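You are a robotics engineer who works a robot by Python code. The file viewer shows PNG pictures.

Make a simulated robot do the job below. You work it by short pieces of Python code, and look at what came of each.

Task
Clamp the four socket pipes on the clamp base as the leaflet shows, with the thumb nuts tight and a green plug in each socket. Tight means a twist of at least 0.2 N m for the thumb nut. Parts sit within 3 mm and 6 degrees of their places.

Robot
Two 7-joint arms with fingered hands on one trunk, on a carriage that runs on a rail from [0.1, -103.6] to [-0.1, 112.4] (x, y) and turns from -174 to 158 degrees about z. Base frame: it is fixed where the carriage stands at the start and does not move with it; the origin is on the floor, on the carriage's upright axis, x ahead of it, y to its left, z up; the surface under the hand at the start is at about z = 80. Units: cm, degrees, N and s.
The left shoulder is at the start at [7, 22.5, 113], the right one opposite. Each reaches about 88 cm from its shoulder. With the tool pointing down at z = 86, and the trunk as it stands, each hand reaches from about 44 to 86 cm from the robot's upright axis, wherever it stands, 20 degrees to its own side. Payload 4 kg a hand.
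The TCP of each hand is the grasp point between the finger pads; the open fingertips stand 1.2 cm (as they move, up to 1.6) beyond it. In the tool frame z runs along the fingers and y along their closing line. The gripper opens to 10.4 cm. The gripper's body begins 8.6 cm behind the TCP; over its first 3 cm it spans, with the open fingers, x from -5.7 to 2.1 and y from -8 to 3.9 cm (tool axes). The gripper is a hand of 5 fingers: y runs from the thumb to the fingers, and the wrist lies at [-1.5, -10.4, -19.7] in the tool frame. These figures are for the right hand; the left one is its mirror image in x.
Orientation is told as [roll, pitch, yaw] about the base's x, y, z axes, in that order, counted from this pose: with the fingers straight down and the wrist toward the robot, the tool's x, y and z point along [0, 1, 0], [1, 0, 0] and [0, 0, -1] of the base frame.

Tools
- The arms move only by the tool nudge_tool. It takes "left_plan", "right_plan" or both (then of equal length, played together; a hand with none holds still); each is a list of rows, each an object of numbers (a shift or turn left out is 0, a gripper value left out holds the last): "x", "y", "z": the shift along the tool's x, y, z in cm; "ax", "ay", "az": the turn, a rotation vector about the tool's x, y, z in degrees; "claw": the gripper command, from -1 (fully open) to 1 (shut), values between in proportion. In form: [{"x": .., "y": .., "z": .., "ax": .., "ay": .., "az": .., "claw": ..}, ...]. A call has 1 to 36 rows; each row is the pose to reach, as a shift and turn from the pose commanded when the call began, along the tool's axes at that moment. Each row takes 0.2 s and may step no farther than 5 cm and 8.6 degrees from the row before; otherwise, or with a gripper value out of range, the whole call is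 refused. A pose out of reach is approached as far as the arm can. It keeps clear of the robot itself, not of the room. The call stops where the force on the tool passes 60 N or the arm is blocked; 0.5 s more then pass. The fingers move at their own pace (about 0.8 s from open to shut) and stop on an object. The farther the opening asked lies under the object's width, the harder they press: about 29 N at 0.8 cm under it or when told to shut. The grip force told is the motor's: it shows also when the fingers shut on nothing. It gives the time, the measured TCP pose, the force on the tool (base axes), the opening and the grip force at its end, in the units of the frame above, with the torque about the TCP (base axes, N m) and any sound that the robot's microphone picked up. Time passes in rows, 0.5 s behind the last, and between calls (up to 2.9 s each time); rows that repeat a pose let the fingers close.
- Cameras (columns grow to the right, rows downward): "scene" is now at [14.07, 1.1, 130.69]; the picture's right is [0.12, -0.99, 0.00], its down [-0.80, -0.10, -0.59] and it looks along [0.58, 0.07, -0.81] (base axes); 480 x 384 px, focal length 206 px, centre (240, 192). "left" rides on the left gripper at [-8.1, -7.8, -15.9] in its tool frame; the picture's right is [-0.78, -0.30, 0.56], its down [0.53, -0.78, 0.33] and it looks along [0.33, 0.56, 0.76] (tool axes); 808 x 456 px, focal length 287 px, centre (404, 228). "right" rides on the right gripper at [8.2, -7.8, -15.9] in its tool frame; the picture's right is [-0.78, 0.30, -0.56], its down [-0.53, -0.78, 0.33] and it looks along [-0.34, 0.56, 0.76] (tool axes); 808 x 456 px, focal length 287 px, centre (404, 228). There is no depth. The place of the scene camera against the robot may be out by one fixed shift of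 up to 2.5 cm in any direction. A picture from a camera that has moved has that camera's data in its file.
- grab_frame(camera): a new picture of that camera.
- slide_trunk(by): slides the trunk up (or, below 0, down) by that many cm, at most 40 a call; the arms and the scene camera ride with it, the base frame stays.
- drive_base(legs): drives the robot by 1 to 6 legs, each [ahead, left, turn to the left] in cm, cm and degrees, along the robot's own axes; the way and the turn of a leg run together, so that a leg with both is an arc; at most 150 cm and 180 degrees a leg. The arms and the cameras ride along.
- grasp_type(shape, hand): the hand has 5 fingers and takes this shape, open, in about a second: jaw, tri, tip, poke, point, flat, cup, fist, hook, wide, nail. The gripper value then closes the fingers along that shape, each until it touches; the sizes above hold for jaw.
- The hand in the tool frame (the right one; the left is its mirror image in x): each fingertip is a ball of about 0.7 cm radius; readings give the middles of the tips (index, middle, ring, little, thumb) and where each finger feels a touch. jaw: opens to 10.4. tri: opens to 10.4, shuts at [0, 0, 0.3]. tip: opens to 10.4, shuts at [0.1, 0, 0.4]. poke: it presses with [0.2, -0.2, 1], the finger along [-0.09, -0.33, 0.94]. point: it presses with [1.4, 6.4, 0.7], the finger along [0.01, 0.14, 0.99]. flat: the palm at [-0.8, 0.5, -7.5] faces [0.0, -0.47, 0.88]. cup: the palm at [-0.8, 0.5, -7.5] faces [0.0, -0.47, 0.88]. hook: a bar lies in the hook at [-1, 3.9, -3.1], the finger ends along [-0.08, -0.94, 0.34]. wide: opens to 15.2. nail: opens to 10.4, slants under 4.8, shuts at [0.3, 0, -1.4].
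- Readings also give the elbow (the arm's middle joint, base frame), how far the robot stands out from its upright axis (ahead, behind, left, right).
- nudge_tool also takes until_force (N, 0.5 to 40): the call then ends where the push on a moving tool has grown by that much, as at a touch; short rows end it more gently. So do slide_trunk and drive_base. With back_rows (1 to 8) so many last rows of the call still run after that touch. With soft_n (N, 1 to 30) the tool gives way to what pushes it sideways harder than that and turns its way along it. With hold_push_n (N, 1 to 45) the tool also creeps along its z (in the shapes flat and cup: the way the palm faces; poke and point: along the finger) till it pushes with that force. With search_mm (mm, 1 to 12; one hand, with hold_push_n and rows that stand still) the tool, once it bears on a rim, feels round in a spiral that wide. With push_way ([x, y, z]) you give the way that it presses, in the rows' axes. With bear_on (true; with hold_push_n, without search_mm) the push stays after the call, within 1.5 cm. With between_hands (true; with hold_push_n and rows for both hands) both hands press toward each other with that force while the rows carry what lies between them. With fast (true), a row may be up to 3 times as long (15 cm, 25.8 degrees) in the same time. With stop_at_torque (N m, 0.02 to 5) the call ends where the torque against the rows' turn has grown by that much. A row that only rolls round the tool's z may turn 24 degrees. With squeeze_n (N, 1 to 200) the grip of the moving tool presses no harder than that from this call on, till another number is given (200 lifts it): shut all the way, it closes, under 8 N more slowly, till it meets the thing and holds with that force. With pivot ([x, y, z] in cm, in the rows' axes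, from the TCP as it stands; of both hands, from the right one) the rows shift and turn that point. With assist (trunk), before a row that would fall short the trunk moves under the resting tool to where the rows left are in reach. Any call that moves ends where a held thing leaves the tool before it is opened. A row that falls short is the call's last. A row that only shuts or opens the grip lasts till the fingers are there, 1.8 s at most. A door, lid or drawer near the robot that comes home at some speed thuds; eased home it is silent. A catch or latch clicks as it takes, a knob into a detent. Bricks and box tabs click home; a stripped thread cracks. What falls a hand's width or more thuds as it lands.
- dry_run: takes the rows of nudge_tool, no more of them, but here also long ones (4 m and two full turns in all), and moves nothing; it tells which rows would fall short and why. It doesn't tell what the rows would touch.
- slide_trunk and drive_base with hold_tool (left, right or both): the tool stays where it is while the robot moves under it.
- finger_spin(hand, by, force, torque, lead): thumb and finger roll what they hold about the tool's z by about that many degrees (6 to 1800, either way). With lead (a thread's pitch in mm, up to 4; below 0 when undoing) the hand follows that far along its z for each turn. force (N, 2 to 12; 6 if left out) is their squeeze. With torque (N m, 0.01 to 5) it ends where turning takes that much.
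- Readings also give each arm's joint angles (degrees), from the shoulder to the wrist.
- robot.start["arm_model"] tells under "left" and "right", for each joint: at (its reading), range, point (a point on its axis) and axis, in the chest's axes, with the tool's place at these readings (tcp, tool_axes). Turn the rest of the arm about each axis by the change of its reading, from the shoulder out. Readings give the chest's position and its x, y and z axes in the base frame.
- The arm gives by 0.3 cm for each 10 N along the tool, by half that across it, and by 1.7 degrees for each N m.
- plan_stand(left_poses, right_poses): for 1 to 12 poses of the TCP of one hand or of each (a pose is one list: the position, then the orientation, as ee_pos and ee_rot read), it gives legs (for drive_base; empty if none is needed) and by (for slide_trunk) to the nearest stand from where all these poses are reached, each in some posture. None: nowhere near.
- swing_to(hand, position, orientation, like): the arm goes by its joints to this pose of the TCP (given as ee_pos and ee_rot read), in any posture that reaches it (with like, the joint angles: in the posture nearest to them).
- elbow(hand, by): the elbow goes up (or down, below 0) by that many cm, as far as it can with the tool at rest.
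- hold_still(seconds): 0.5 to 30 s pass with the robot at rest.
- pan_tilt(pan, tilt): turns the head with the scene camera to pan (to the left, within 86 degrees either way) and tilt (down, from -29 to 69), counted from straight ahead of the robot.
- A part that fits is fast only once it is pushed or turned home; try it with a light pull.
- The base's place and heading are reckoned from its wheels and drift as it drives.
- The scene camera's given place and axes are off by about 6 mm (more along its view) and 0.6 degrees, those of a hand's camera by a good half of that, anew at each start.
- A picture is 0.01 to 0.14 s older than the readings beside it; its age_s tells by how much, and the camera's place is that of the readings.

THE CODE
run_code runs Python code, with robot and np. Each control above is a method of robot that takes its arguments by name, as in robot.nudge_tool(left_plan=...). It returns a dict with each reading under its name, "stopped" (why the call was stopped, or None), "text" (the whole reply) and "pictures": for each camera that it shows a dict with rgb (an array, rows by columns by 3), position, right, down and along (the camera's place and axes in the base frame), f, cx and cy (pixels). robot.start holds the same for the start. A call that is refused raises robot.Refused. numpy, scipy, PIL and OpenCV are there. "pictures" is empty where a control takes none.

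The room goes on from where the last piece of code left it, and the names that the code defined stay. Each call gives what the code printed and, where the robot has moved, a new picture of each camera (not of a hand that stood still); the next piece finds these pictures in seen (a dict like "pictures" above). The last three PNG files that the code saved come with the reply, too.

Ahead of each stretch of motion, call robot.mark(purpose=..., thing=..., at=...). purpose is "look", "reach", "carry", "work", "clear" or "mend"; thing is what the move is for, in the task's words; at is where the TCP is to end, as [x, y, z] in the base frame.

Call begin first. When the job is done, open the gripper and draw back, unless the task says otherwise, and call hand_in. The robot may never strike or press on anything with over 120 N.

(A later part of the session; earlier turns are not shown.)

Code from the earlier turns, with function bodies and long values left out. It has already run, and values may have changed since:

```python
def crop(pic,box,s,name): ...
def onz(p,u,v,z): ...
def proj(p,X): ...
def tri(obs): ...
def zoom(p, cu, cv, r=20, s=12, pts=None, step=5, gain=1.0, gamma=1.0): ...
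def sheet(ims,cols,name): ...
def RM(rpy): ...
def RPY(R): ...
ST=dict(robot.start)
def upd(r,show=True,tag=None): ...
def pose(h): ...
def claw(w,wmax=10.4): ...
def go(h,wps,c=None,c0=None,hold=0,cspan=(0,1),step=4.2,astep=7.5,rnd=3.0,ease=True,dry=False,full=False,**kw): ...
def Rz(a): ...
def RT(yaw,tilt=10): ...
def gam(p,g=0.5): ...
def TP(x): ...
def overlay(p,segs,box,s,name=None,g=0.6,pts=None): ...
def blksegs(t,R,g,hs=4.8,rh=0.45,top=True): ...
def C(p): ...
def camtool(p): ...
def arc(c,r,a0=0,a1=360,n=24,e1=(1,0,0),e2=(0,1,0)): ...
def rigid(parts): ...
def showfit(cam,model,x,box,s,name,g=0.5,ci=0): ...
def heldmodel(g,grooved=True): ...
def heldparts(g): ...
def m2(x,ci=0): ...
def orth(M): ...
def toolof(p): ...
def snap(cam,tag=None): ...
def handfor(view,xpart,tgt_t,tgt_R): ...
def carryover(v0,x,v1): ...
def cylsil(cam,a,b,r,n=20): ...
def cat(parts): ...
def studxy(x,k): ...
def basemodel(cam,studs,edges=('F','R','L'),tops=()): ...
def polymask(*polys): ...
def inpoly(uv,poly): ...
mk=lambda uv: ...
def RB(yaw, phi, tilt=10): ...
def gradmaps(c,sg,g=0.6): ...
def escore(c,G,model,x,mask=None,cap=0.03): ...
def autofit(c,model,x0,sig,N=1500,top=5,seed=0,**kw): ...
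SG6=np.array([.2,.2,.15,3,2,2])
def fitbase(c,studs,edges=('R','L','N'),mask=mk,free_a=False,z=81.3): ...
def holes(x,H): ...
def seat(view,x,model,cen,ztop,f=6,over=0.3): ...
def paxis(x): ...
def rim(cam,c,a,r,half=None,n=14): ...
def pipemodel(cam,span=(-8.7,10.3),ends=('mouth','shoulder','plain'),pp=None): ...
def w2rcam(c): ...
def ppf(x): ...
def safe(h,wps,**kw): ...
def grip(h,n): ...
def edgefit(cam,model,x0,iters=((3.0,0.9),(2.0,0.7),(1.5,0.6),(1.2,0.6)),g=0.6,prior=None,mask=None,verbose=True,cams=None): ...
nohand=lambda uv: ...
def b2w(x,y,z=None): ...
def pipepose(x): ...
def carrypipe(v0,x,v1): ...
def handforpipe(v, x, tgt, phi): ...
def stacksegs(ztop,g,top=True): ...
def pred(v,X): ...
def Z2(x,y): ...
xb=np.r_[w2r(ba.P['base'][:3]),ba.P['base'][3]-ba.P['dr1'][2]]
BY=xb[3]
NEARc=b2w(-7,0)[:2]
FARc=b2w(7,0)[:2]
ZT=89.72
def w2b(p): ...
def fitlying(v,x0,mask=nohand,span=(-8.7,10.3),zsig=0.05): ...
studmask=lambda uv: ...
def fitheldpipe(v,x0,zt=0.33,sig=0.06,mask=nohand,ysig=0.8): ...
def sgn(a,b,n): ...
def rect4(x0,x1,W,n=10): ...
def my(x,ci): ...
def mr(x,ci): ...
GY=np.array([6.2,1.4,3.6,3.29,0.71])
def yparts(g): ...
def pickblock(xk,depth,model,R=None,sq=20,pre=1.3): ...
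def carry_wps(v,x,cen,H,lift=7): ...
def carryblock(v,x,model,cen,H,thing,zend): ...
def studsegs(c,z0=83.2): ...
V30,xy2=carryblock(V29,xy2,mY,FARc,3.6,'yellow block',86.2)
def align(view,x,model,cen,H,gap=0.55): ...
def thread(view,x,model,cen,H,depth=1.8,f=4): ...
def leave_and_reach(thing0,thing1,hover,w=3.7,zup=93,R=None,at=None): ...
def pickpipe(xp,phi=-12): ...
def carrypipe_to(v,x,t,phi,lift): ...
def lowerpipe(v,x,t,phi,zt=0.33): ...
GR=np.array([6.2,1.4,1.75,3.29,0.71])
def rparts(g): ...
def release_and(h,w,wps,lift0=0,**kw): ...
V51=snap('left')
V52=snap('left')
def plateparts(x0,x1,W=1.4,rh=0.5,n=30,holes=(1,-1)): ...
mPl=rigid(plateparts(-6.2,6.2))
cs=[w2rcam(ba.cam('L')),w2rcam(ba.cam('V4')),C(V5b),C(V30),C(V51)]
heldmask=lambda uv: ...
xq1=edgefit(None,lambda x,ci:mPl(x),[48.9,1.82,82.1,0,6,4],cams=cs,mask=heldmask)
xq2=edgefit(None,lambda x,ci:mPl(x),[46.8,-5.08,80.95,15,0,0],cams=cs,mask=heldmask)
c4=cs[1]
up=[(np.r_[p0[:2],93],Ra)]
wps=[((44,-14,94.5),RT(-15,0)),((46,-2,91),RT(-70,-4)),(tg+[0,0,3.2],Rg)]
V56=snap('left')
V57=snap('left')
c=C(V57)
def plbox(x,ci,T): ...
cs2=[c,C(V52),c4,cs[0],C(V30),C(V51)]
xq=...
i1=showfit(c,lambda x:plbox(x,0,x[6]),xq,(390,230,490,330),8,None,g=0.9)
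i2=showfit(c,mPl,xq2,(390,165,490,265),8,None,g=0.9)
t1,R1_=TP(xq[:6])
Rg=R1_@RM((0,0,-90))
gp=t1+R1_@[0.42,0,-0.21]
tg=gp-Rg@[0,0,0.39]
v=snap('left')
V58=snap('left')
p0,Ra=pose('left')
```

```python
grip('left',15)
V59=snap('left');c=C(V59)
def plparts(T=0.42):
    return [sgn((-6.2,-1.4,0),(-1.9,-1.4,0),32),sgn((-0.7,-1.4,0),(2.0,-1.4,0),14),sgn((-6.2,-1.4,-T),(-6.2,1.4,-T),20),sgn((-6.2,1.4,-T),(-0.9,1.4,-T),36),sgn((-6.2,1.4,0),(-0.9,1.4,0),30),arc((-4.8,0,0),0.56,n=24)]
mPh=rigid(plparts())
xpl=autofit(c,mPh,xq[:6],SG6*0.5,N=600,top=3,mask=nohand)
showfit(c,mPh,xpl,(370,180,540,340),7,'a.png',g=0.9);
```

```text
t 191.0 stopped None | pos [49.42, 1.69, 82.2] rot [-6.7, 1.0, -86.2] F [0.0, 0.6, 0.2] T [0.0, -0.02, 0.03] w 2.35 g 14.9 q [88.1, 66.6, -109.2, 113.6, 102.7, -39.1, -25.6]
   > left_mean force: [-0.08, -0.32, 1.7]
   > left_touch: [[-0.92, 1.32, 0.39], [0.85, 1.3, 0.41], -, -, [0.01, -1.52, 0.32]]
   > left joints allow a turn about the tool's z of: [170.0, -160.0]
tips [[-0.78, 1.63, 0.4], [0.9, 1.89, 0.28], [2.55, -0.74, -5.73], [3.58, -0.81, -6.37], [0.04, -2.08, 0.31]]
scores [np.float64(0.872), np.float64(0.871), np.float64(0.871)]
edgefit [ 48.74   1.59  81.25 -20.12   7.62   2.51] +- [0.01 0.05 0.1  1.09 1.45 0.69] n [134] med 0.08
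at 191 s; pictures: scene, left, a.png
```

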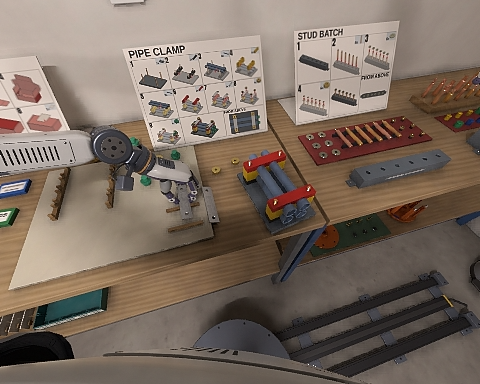

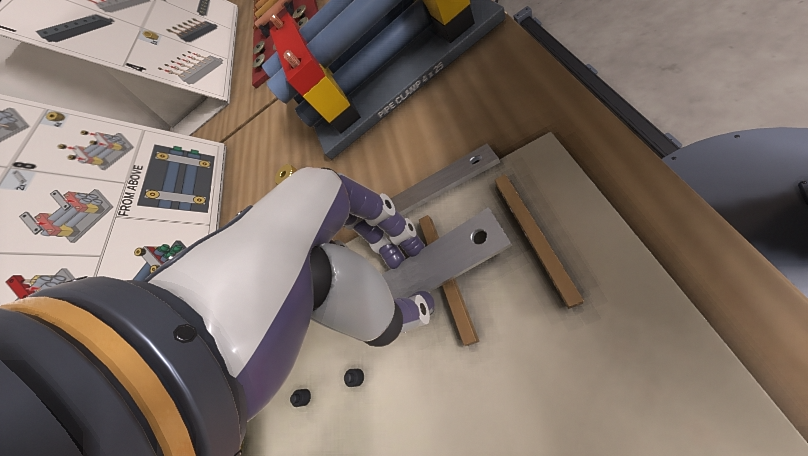

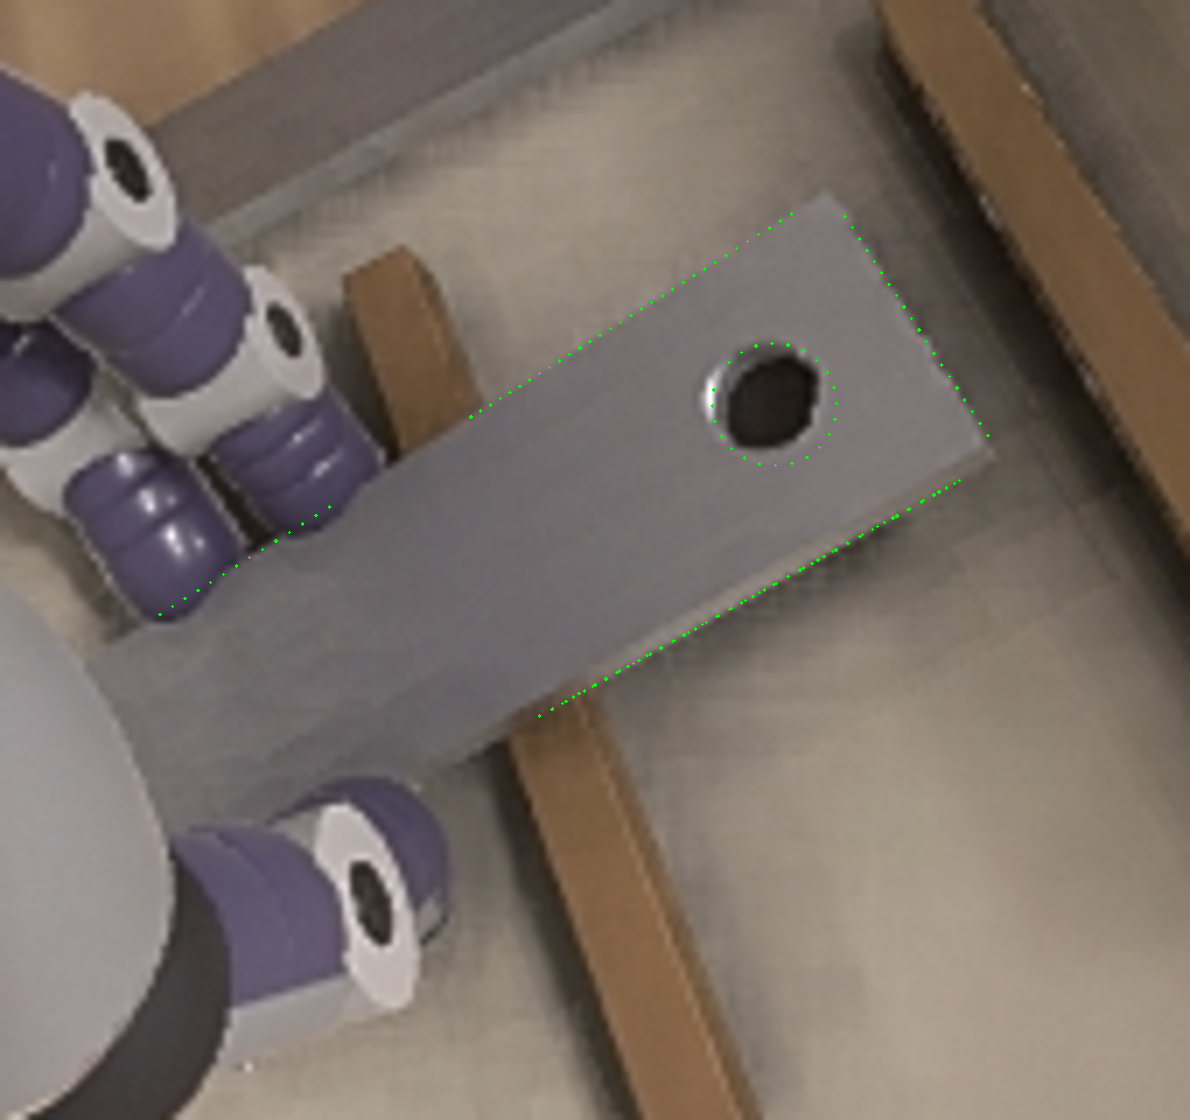

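```python
def plparts(T=0.42,rh=0.53,W=1.4):
    return [sgn((-6.2,-W,0),(-1.9,-W,0),36),sgn((1.6,-W,0),(2.4,-W,0),6),sgn((-6.2,-W,-T),(-6.2,W,-T),22),sgn((-6.2,W,-T),(-0.9,W,-T),40),arc((-4.8,0,0),rh,-100,80,12)]
def m(x): return rigid(plparts(x[6],x[7],x[8]))(x[:6])
x=edgefit(c,m,np.r_[xq[:6],0.42,0.53,1.4],mask=nohand,prior=lambda x:np.r_[(x[2]-82.02)/0.03,(x[3]-0.5)/0.3,(x[4]-6.96)/0.2,(x[8]-1.4)/0.01,(x[6]-0.42)/0.05])
mPh=rigid(plparts(x[6],x[7],x[8]));TPL=0.42
def fitplate(v,x0,zt=0.38,rsig=1.5,roll0=0,mask=nohand,ysig=2.0,model=None):
    c=C(v);p0,Ra=toolof(v)
    def pr(x):
        t,R=TP(x);d=p0+Ra@[0,0,zt]-t
        return np.array([(d@R[:,2]+TPL/2)/0.05,(np.degrees(R[:,2]@Ra[:,1])-roll0)/rsig,np.degrees(R[:,0]@Ra[:,1])/ysig])
    return edgefit(c,model or mPh,x0,mask=mask,prior=pr,iters=((5,1.2),(3,0.9),(2,0.7),(1.5,0.6),(1.2,0.6)))
xpl=fitplate(V59,x[:6])
i1=showfit(c,mPh,xpl,(370,180,540,340),4.5,None,g=0.9)
p0,Ra=pose('left');hp=handfor(V59,xpl,np.r_[FARc,ZT+1.2+TPL],Rz(BY+90))
wps=[(p0+[0,0,7],Ra),((52,-6,93.5),RT(-45,-3)),((52.3,-18,93.5),RT(0,0)),(hp[0]+[0,0.3,1.3],hp[1]),hp]
safe('left',wps)
robot.mark(purpose='carry',thing='cover plate',at=[FARc[0],FARc[1],89.3])
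go('left',wps,hold=1)
V60=snap('left');xpl=fitplate(V60,carryover(V59,xpl,V60));print(holes(xpl,TPL))
i2=overlay(C(V60),studsegs(C(V60),88.66)+blksegs(np.r_[FARc,88.66],Rz(BY+90),GR,top=False),(370,180,540,340),4.5,None,g=0.9,pts=mPh(xpl)[0]);sheet([i1,i2],2,'a.png')
```

```text
edgefit [48.76  1.83 82.02  0.44  6.93  2.87  0.4   0.45  1.4 ] +- [0.01 0.02 0.03 0.29 0.2  0.18 0.04 0.01 0.01] n [109] med 0.08
edgefit [48.76  1.87 82.12  0.66  5.73  3.41] +- [0.01 0.02 0.05 0.77 0.75 0.36] n [109] med 0.08
t 194.9 stopped None | pos [52.21, -22.49, 91.34] rot [-0.9, 0.7, 8.5] F [1.0, 0.2, 0.4] T [-0.02, -0.02, 0.02] w 2.15 g 15.1 q [97.1, 10.1, -103.0, 93.3, 63.0, -92.8, 116.3]
   > left_touch: [[-0.93, 1.31, 0.44], [0.91, 1.32, 0.2], -, -, [-0.11, -1.44, 0.3]]
   > left joints allow a turn about the tool's z of: [240.0, -90.0]
edgefit [ 52.06 -22.9   91.3    1.12  -0.63  98.73] +- [0.02 0.01 0.05 0.72 0.67 0.33] n [114] med 0.06
[array([ 51.32, -18.15,  90.93]), array([ 52.78, -27.64,  90.83])]
at 195 s; pictures: scene, left, a.png
```

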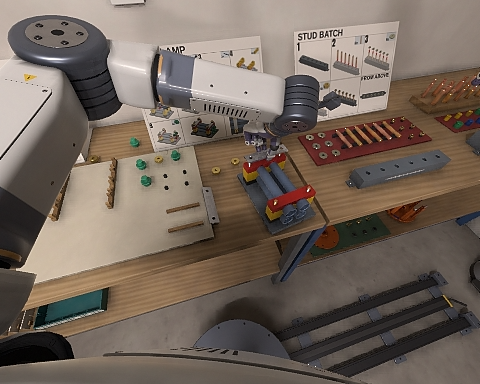

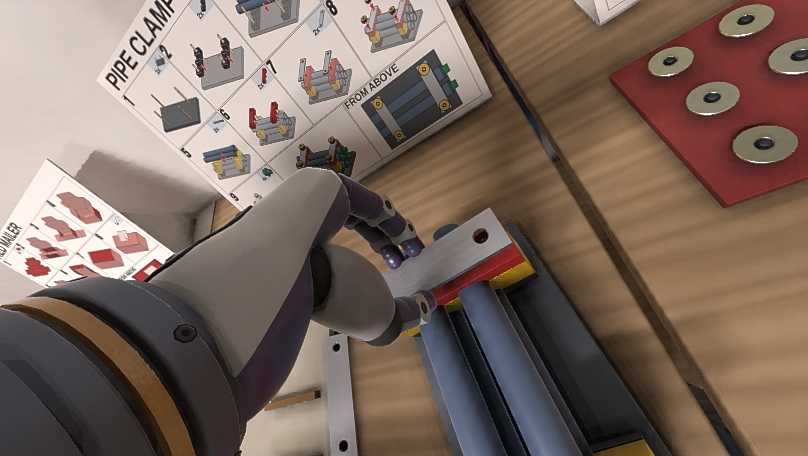

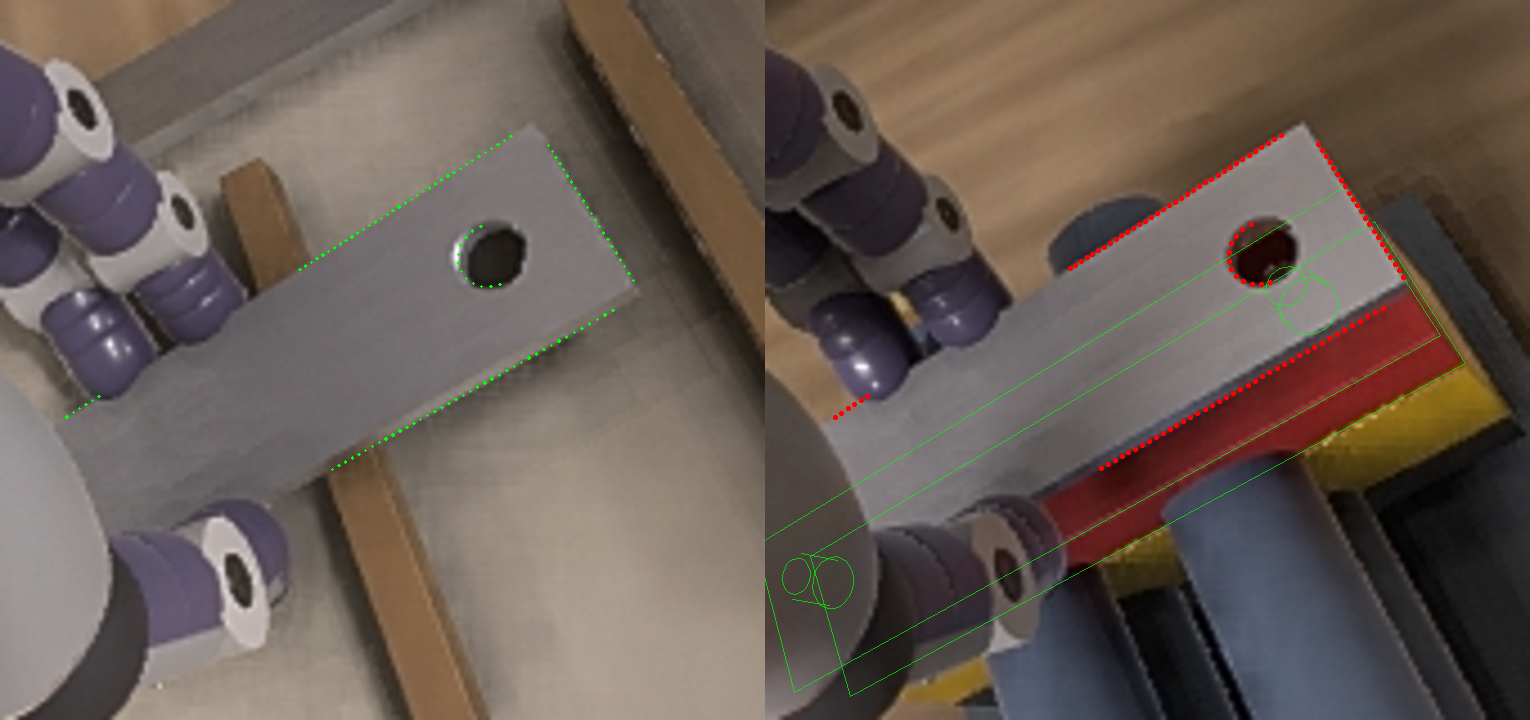

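```python
hp=handfor(V60,xpl,np.r_[FARc+[0.03,0],ZT+0.3+TPL],Rz(BY+90))
go('left',[hp],step=0.6,astep=2)
V61=snap('left');xpl=fitplate(V61,carryover(V60,xpl,V61));print(holes(xpl,TPL))
cor=[b2w(a*11,b*7) for a,b in((1,1),(1,-1),(-1,-1),(-1,1),(1,1))]
c=C(V61)
i1=overlay(c,studsegs(c,88.66)+blksegs(np.r_[FARc,88.66],Rz(BY+90),GR,top=False)+[cor]+stacksegs(86.78,GY),(370,180,570,380),4,None,g=0.7,pts=mPh(xpl)[0])
u=proj(c,np.r_[studxy(xb,'FR')[:2],ZT])
i2=zoom(gam(c,0.5),u[0],u[1],20,20,pts=[u]);sheet([i1,i2],2,'a.png')
```

```text
t 195.6 stopped None | pos [52.25, -22.36, 90.45] rot [-1.4, -0.6, 8.7] F [-0.2, -0.1, -1.6] T [-0.01, -0.02, -0.02] w 2.15 g 15.0 q [96.4, 10.2, -103.9, 94.1, 61.1, -92.5, 117.8]
   > left_touch: [[-0.83, 1.3, 0.39], [0.94, 1.36, 0.33], -, -, [-0.07, -1.51, 0.32]]
   > left joints allow a turn about the tool's z of: [250.0, -80.0]
edgefit [ 52.17 -22.73  90.31  -0.21  -0.34  99.31] +- [0.02 0.01 0.05 0.73 0.68 0.35] n [114] med 0.06
[array([ 51.4 , -17.99,  89.92]), array([ 52.95, -27.46,  89.86])]
at 196 s; pictures: scene, left, a.png
```

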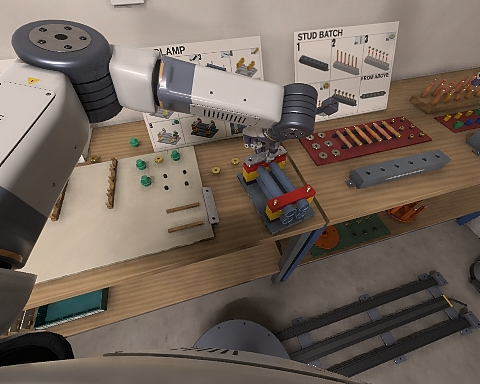

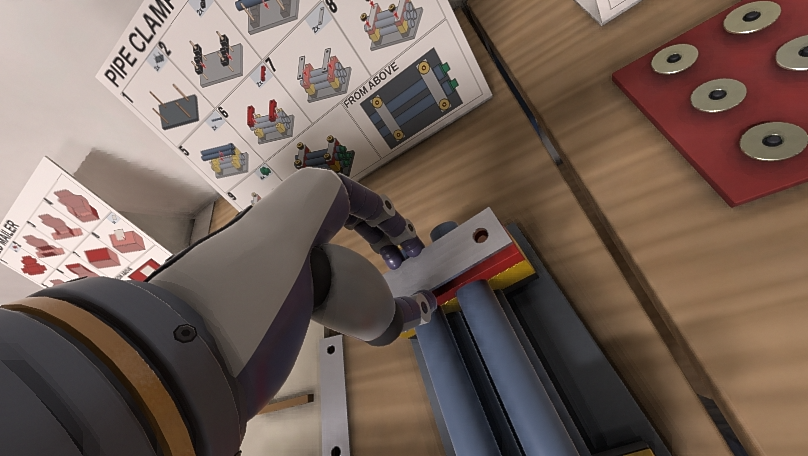

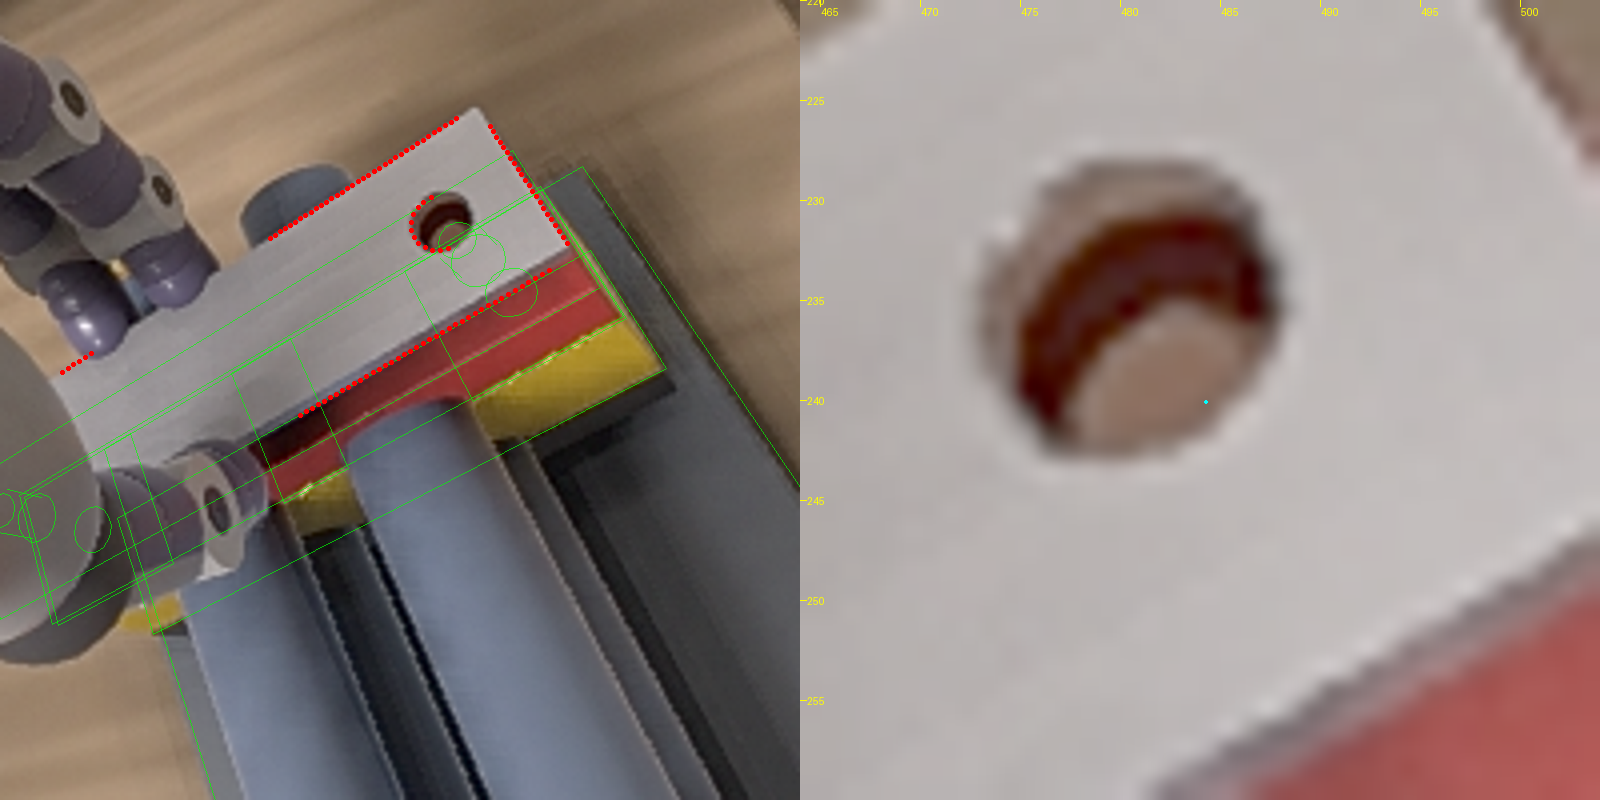

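```python
cen=FARc+[0,0.05]
h1=handfor(V61,xpl,np.r_[cen,ZT+0.1+TPL],Rz(BY+90));h2=handfor(V61,xpl,np.r_[cen,88.6+TPL-0.15],Rz(BY+90))
r=go('left',[h1,h2],step=0.25,astep=1.0,rnd=0.03,ease=False,until_force=3)
V62=snap('left');xpl=fitplate(V62,carryover(V61,xpl,V62));print(holes(xpl,TPL))
c=C(V62);overlay(c,[],(370,180,570,380),5,'a.png',g=0.8,pts=mPh(xpl)[0]);
```

```text
t 197.9 stopped stopped in row 7 (left hand): the force on the tool changed by as much as was asked; the commanded pose now lies on the row's line, as far along as the tool got | pos [52.15, -22.25, 89.29] rot [-2.0, -0.4, 8.0] F [0.4, 1.3, 1.0] T [0.01, -0.02, 0.05] w 2.12 g 14.9 q [95.1, 10.6, -104.4, 94.5, 59.5, -91.3, 118.2]
   > left_touch: [[-0.89, 1.27, 0.34], [0.79, 1.31, 0.31], -, -, [0.0, -1.51, 0.28]]
   > left joints allow a turn about the tool's z of: [250.0, -80.0]
   > stopped in row 7 (left hand): the force on the tool changed by as much as was asked; the commanded pose now lies on the row's line, as far along as the tool got
edgefit [ 52.24 -22.77  89.06   6.61  -1.19  97.96] +- [0.02 0.01 0.05 0.62 0.75 0.36] n [108] med 0.07
[array([ 51.52, -18.02,  88.75]), array([ 52.85, -27.52,  88.55])]
at 198 s; pictures: scene, left, a.png
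```

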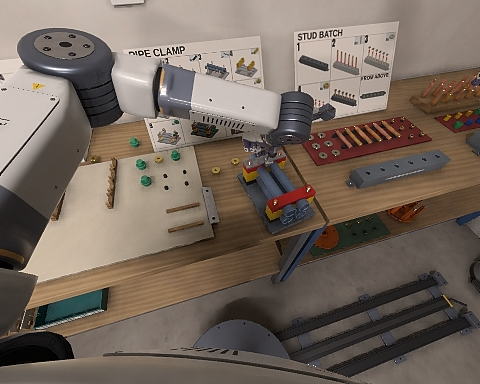

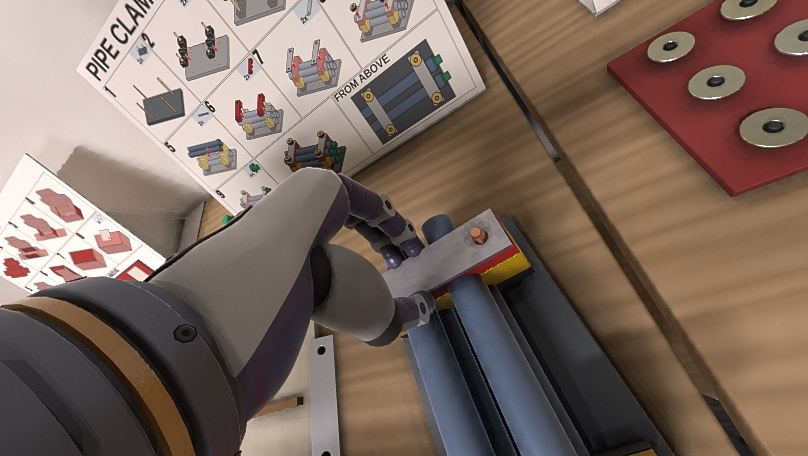

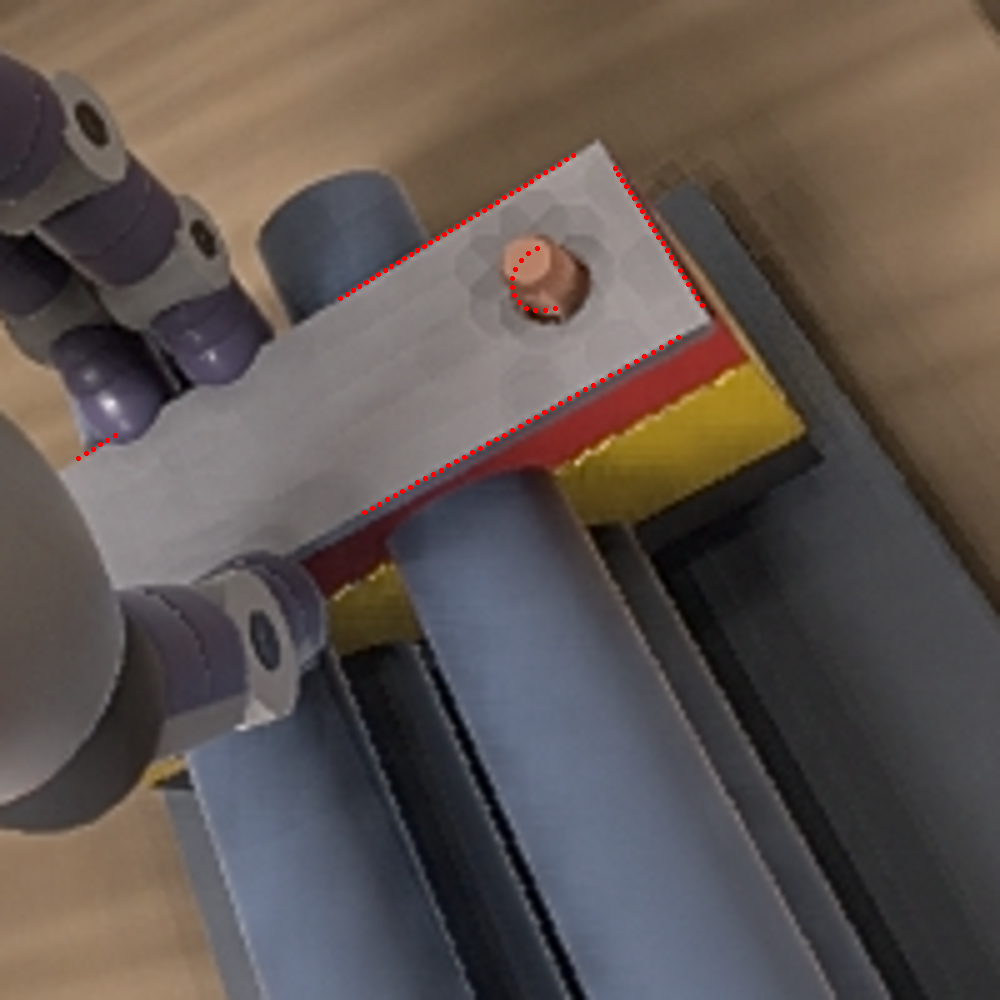

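```python
p0,Ra=pose('left');up=[(np.r_[p0[:2]+[0,1],93.5],Ra)]
robot.mark(purpose='clear',thing='cover plate',at=list(up[-1][0]))
release_and('left',3.7,[(p0+[0,0,2],Ra)]+up,step=2.5)
V63=snap('left')
robot.mark(purpose='reach',thing='cover plate',at=[46.8,-5.1,81.3])
r=upd(robot.grasp_type(shape='nail',hand='left'),show=False);print(r['left_fingertips'],r['left_width'])
V64=snap('left');V64s=snap('scene')
crop(V64s,(230,120,330,240),7,'a.png');
```

```text
t 199.7 stopped None | pos [52.15, -21.27, 93.29] rot [-2.0, -0.3, 7.9] F [0.1, 0.3, -0.5] T [0.0, 0.0, 0.02] w 3.77 g 0.0 q [98.4, 13.0, -101.2, 97.3, 62.4, -94.3, 116.2]
   > left joints allow a turn about the tool's z of: [250.0, -80.0]
[[-0.02, 5.81, 0.1], [0.88, -0.51, -4.38], [2.52, -0.65, -5.59], [3.51, -0.82, -6.22], [-0.02, -5.85, 0.23]] 9.9
at 201 s; pictures: scene, left, a.png
```

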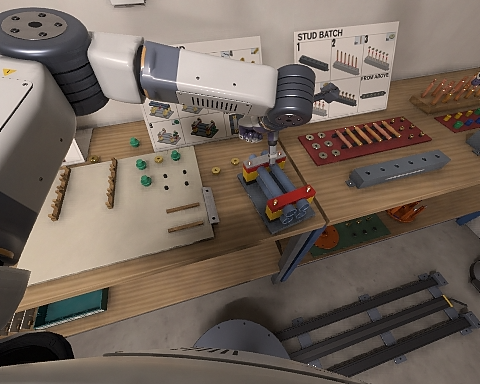

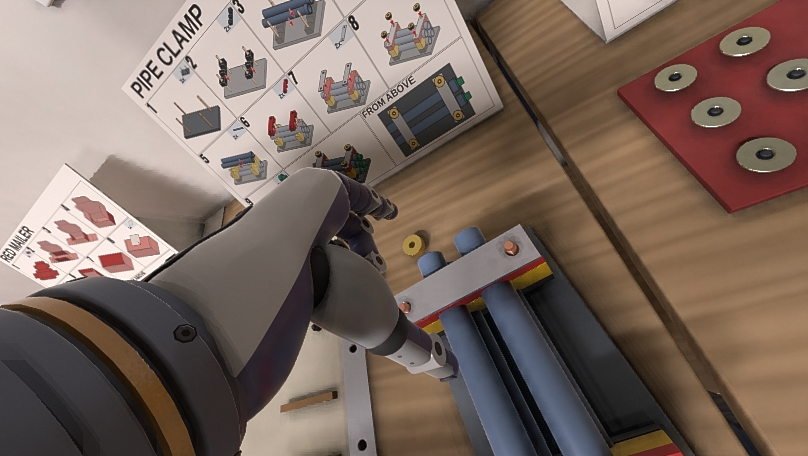

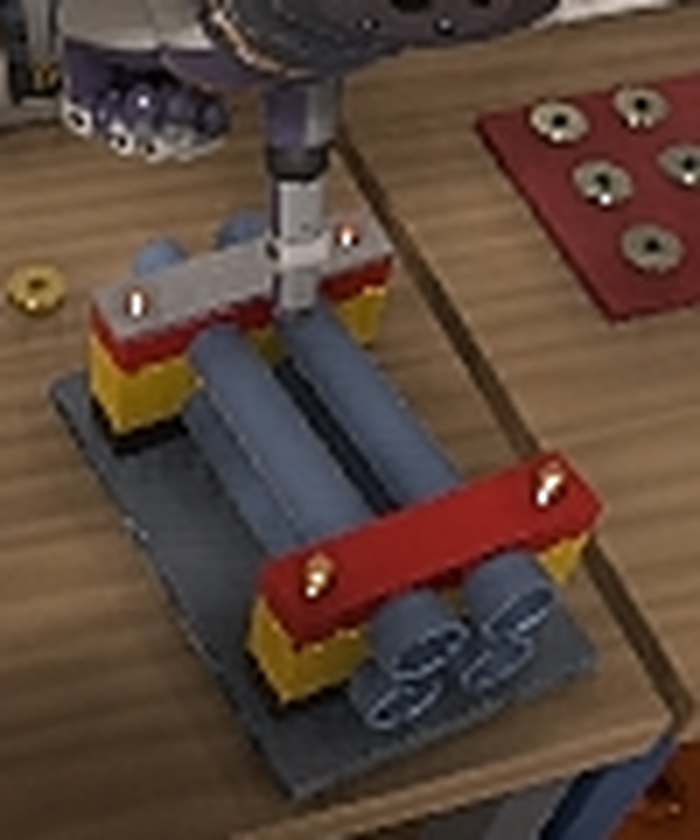

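```python
Rn=RB(-90.3,12,0);print(Rn.round(2))
hov=np.array([45.8,-5.5,84.0])
wps=[((50,-12,93.5),RT(-25,0)),((46,-6,90),RB(-75,8,0)),(hov,Rn)]
safe('left',wps)
r=go('left',wps,c=claw(3.9),c0=-1,cspan=(0,0.6),hold=2)
print(r['left_fingertips'])
V65=snap('left');V65s=snap('scene');c=C(V65);p0,Ra=pose('left')
t2,R2_=TP(xq2)
i1=overlay(c,[t2+np.array([[-6.2,-1.4,0],[6.2,-1.4,0],[6.2,1.4,0],[-6.2,1.4,0],[-6.2,-1.4,0]])@R2_.T],(330,180,540,380),4.5,None,g=0.8,pts=p0+np.array(ST['left_fingertips'])@Ra.T)
i2=crop(V65s,(165,150,245,230),11,'b.png');sheet([i1,i2],2,'a.png')
```

```text
[[ 1.   -0.01  0.  ]
 [-0.01 -0.98  0.21]
 [ 0.   -0.21 -0.98]]
t 204.1 stopped None | pos [45.98, -5.51, 83.8] rot [0.2, 12.1, -90.3] F [-0.1, 0.4, 0.9] T [0.02, 0.0, -0.01] w 3.85 g 0.0 q [97.6, 47.9, -114.8, 117.8, 84.1, -45.8, 2.7]
   > left_mean force: [0.09, -0.4, 0.29]
   > left joints allow a turn about the tool's z of: [180.0, -150.0]
[[-0.13, 2.54, -1.38], [0.9, -0.36, -4.69], [2.52, -0.65, -5.59], [3.51, -0.82, -6.22], [-0.04, -2.73, -1.57]]
at 204 s; pictures: scene, left, b.png, a.png
```

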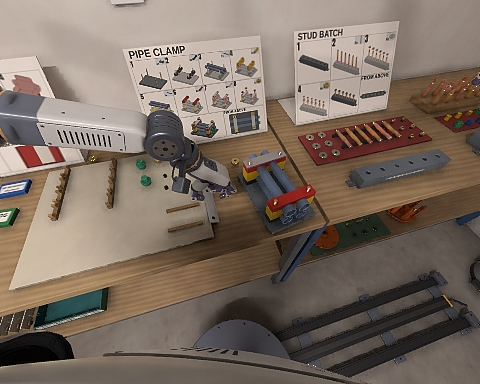

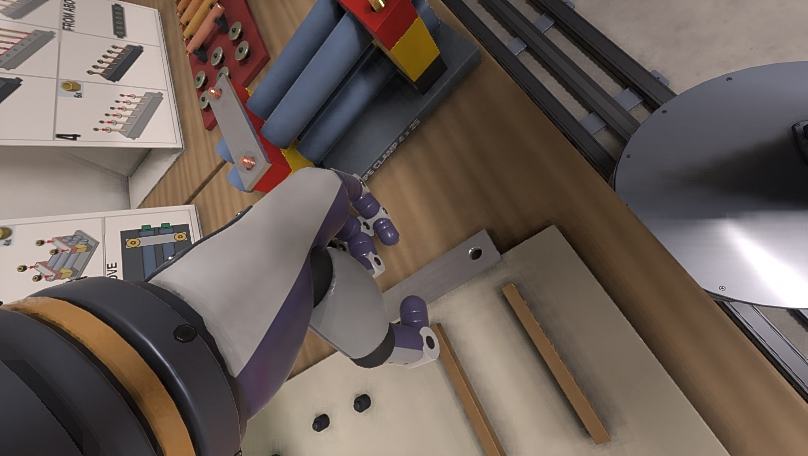

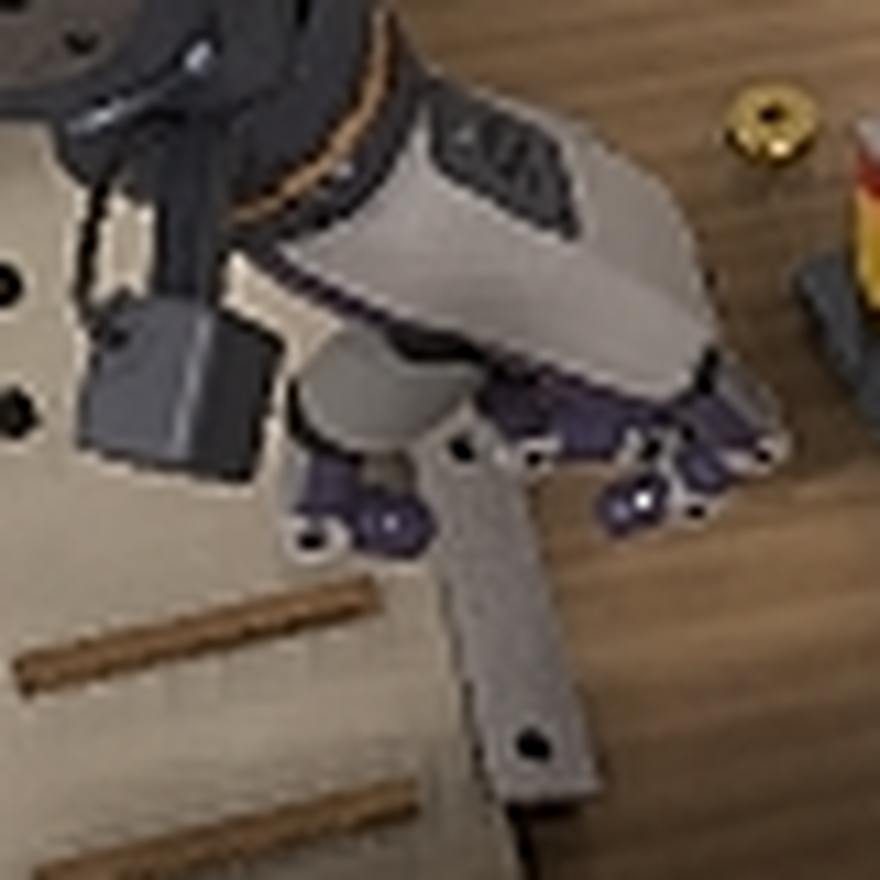

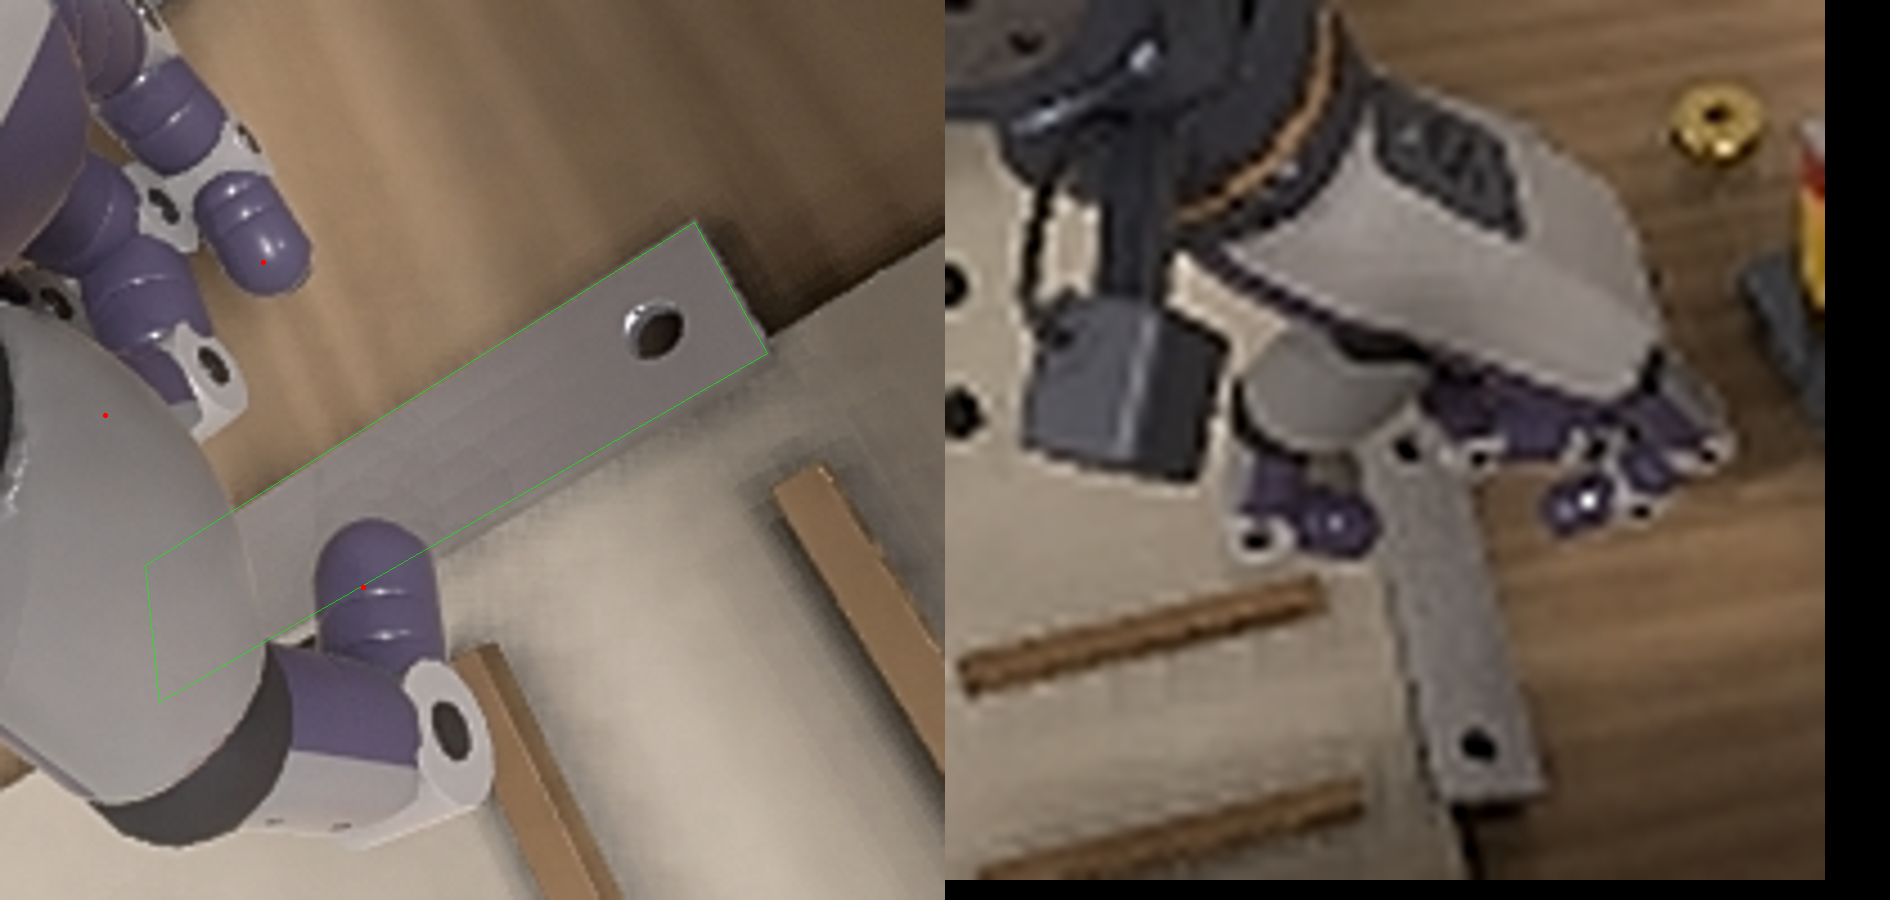

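```python
xq2=edgefit(None,lambda x,ci:mPl(x),xq2,cams=[c,C(V57),C(V58),c4,C(V51),C(V63)],mask=[lambda uv:uv[:,0]>432,nohand,nohand,heldmask,nohand,nohand])
Rn=RB(-90.3,8.5,0);tg=np.array([45.68,-4.75,79.75])
go('left',[(tg+[0,0,2.2],Rn),(tg+[0,0,1.1],Rn)],step=1.5,astep=3)
v=snap('left');print(v['tcp'][0])
r=go('left',[(tg+[0,0,0.8],Rn),(tg+[0,0,-0.3],Rn)],step=0.25,rnd=0.03,ease=False,until_force=3)
print(r['left_fingertips'])
V66=snap('left');c=C(V66);p0,Ra=pose('left');print(p0)
t2,R2_=TP(xq2)
overlay(c,[t2+np.array([[-6.2,-1.4,0],[6.2,-1.4,0],[6.2,1.4,0],[-6.2,1.4,0],[-6.2,-1.4,0]])@R2_.T],(330,180,540,380),5.5,'a.png',g=0.8,pts=p0+np.array(ST['left_fingertips'])@Ra.T);
```

```text
edgefit [46.68 -5.03 81.02 22.88  0.06 -0.17] +- [0.01 0.01 0.01 0.25 0.18 0.09] n [28, 32, 48, 42, 5, 59] med 0.16
t 205.4 stopped None | pos [45.73, -4.87, 80.67] rot [0.1, 8.7, -90.4] F [-0.4, 0.0, 0.2] T [-0.03, -0.01, 0.02] w 3.85 g 0.0 q [92.8, 50.4, -115.9, 117.8, 78.9, -40.0, 2.1]
   > left joints allow a turn about the tool's z of: [180.0, -150.0]
[45.66233733 -4.88180701 80.74077659]
t 207.2 stopped stopped in row 6 (left hand): the force on the tool changed by as much as was asked; the commanded pose now lies on the row's line, as far along as the tool got | pos [45.68, -4.79, 79.88] rot [0.0, 8.2, -90.5] F [0.5, 0.9, 0.7] T [0.01, -0.03, 0.02] w 3.85 g 0.0 q [91.5, 50.6, -116.0, 117.2, 78.1, -38.8, 1.6]
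   > left_touch: [-, -, -, -, [0.18, -2.17, -0.73]]
   > left joints allow a turn about the tool's z of: [180.0, -150.0]
   > stopped in row 6 (left hand): the force on the tool changed by as much as was asked; the commanded pose now lies on the row's line, as far along as the tool got
[[-0.13, 2.54, -1.38], [0.9, -0.36, -4.69], [2.52, -0.65, -5.59], [3.51, -0.82, -6.22], [-0.04, -2.73, -1.57]]
[45.86146683 -4.83092923 79.89393076]
at 207 s; pictures: scene, left, a.png
```

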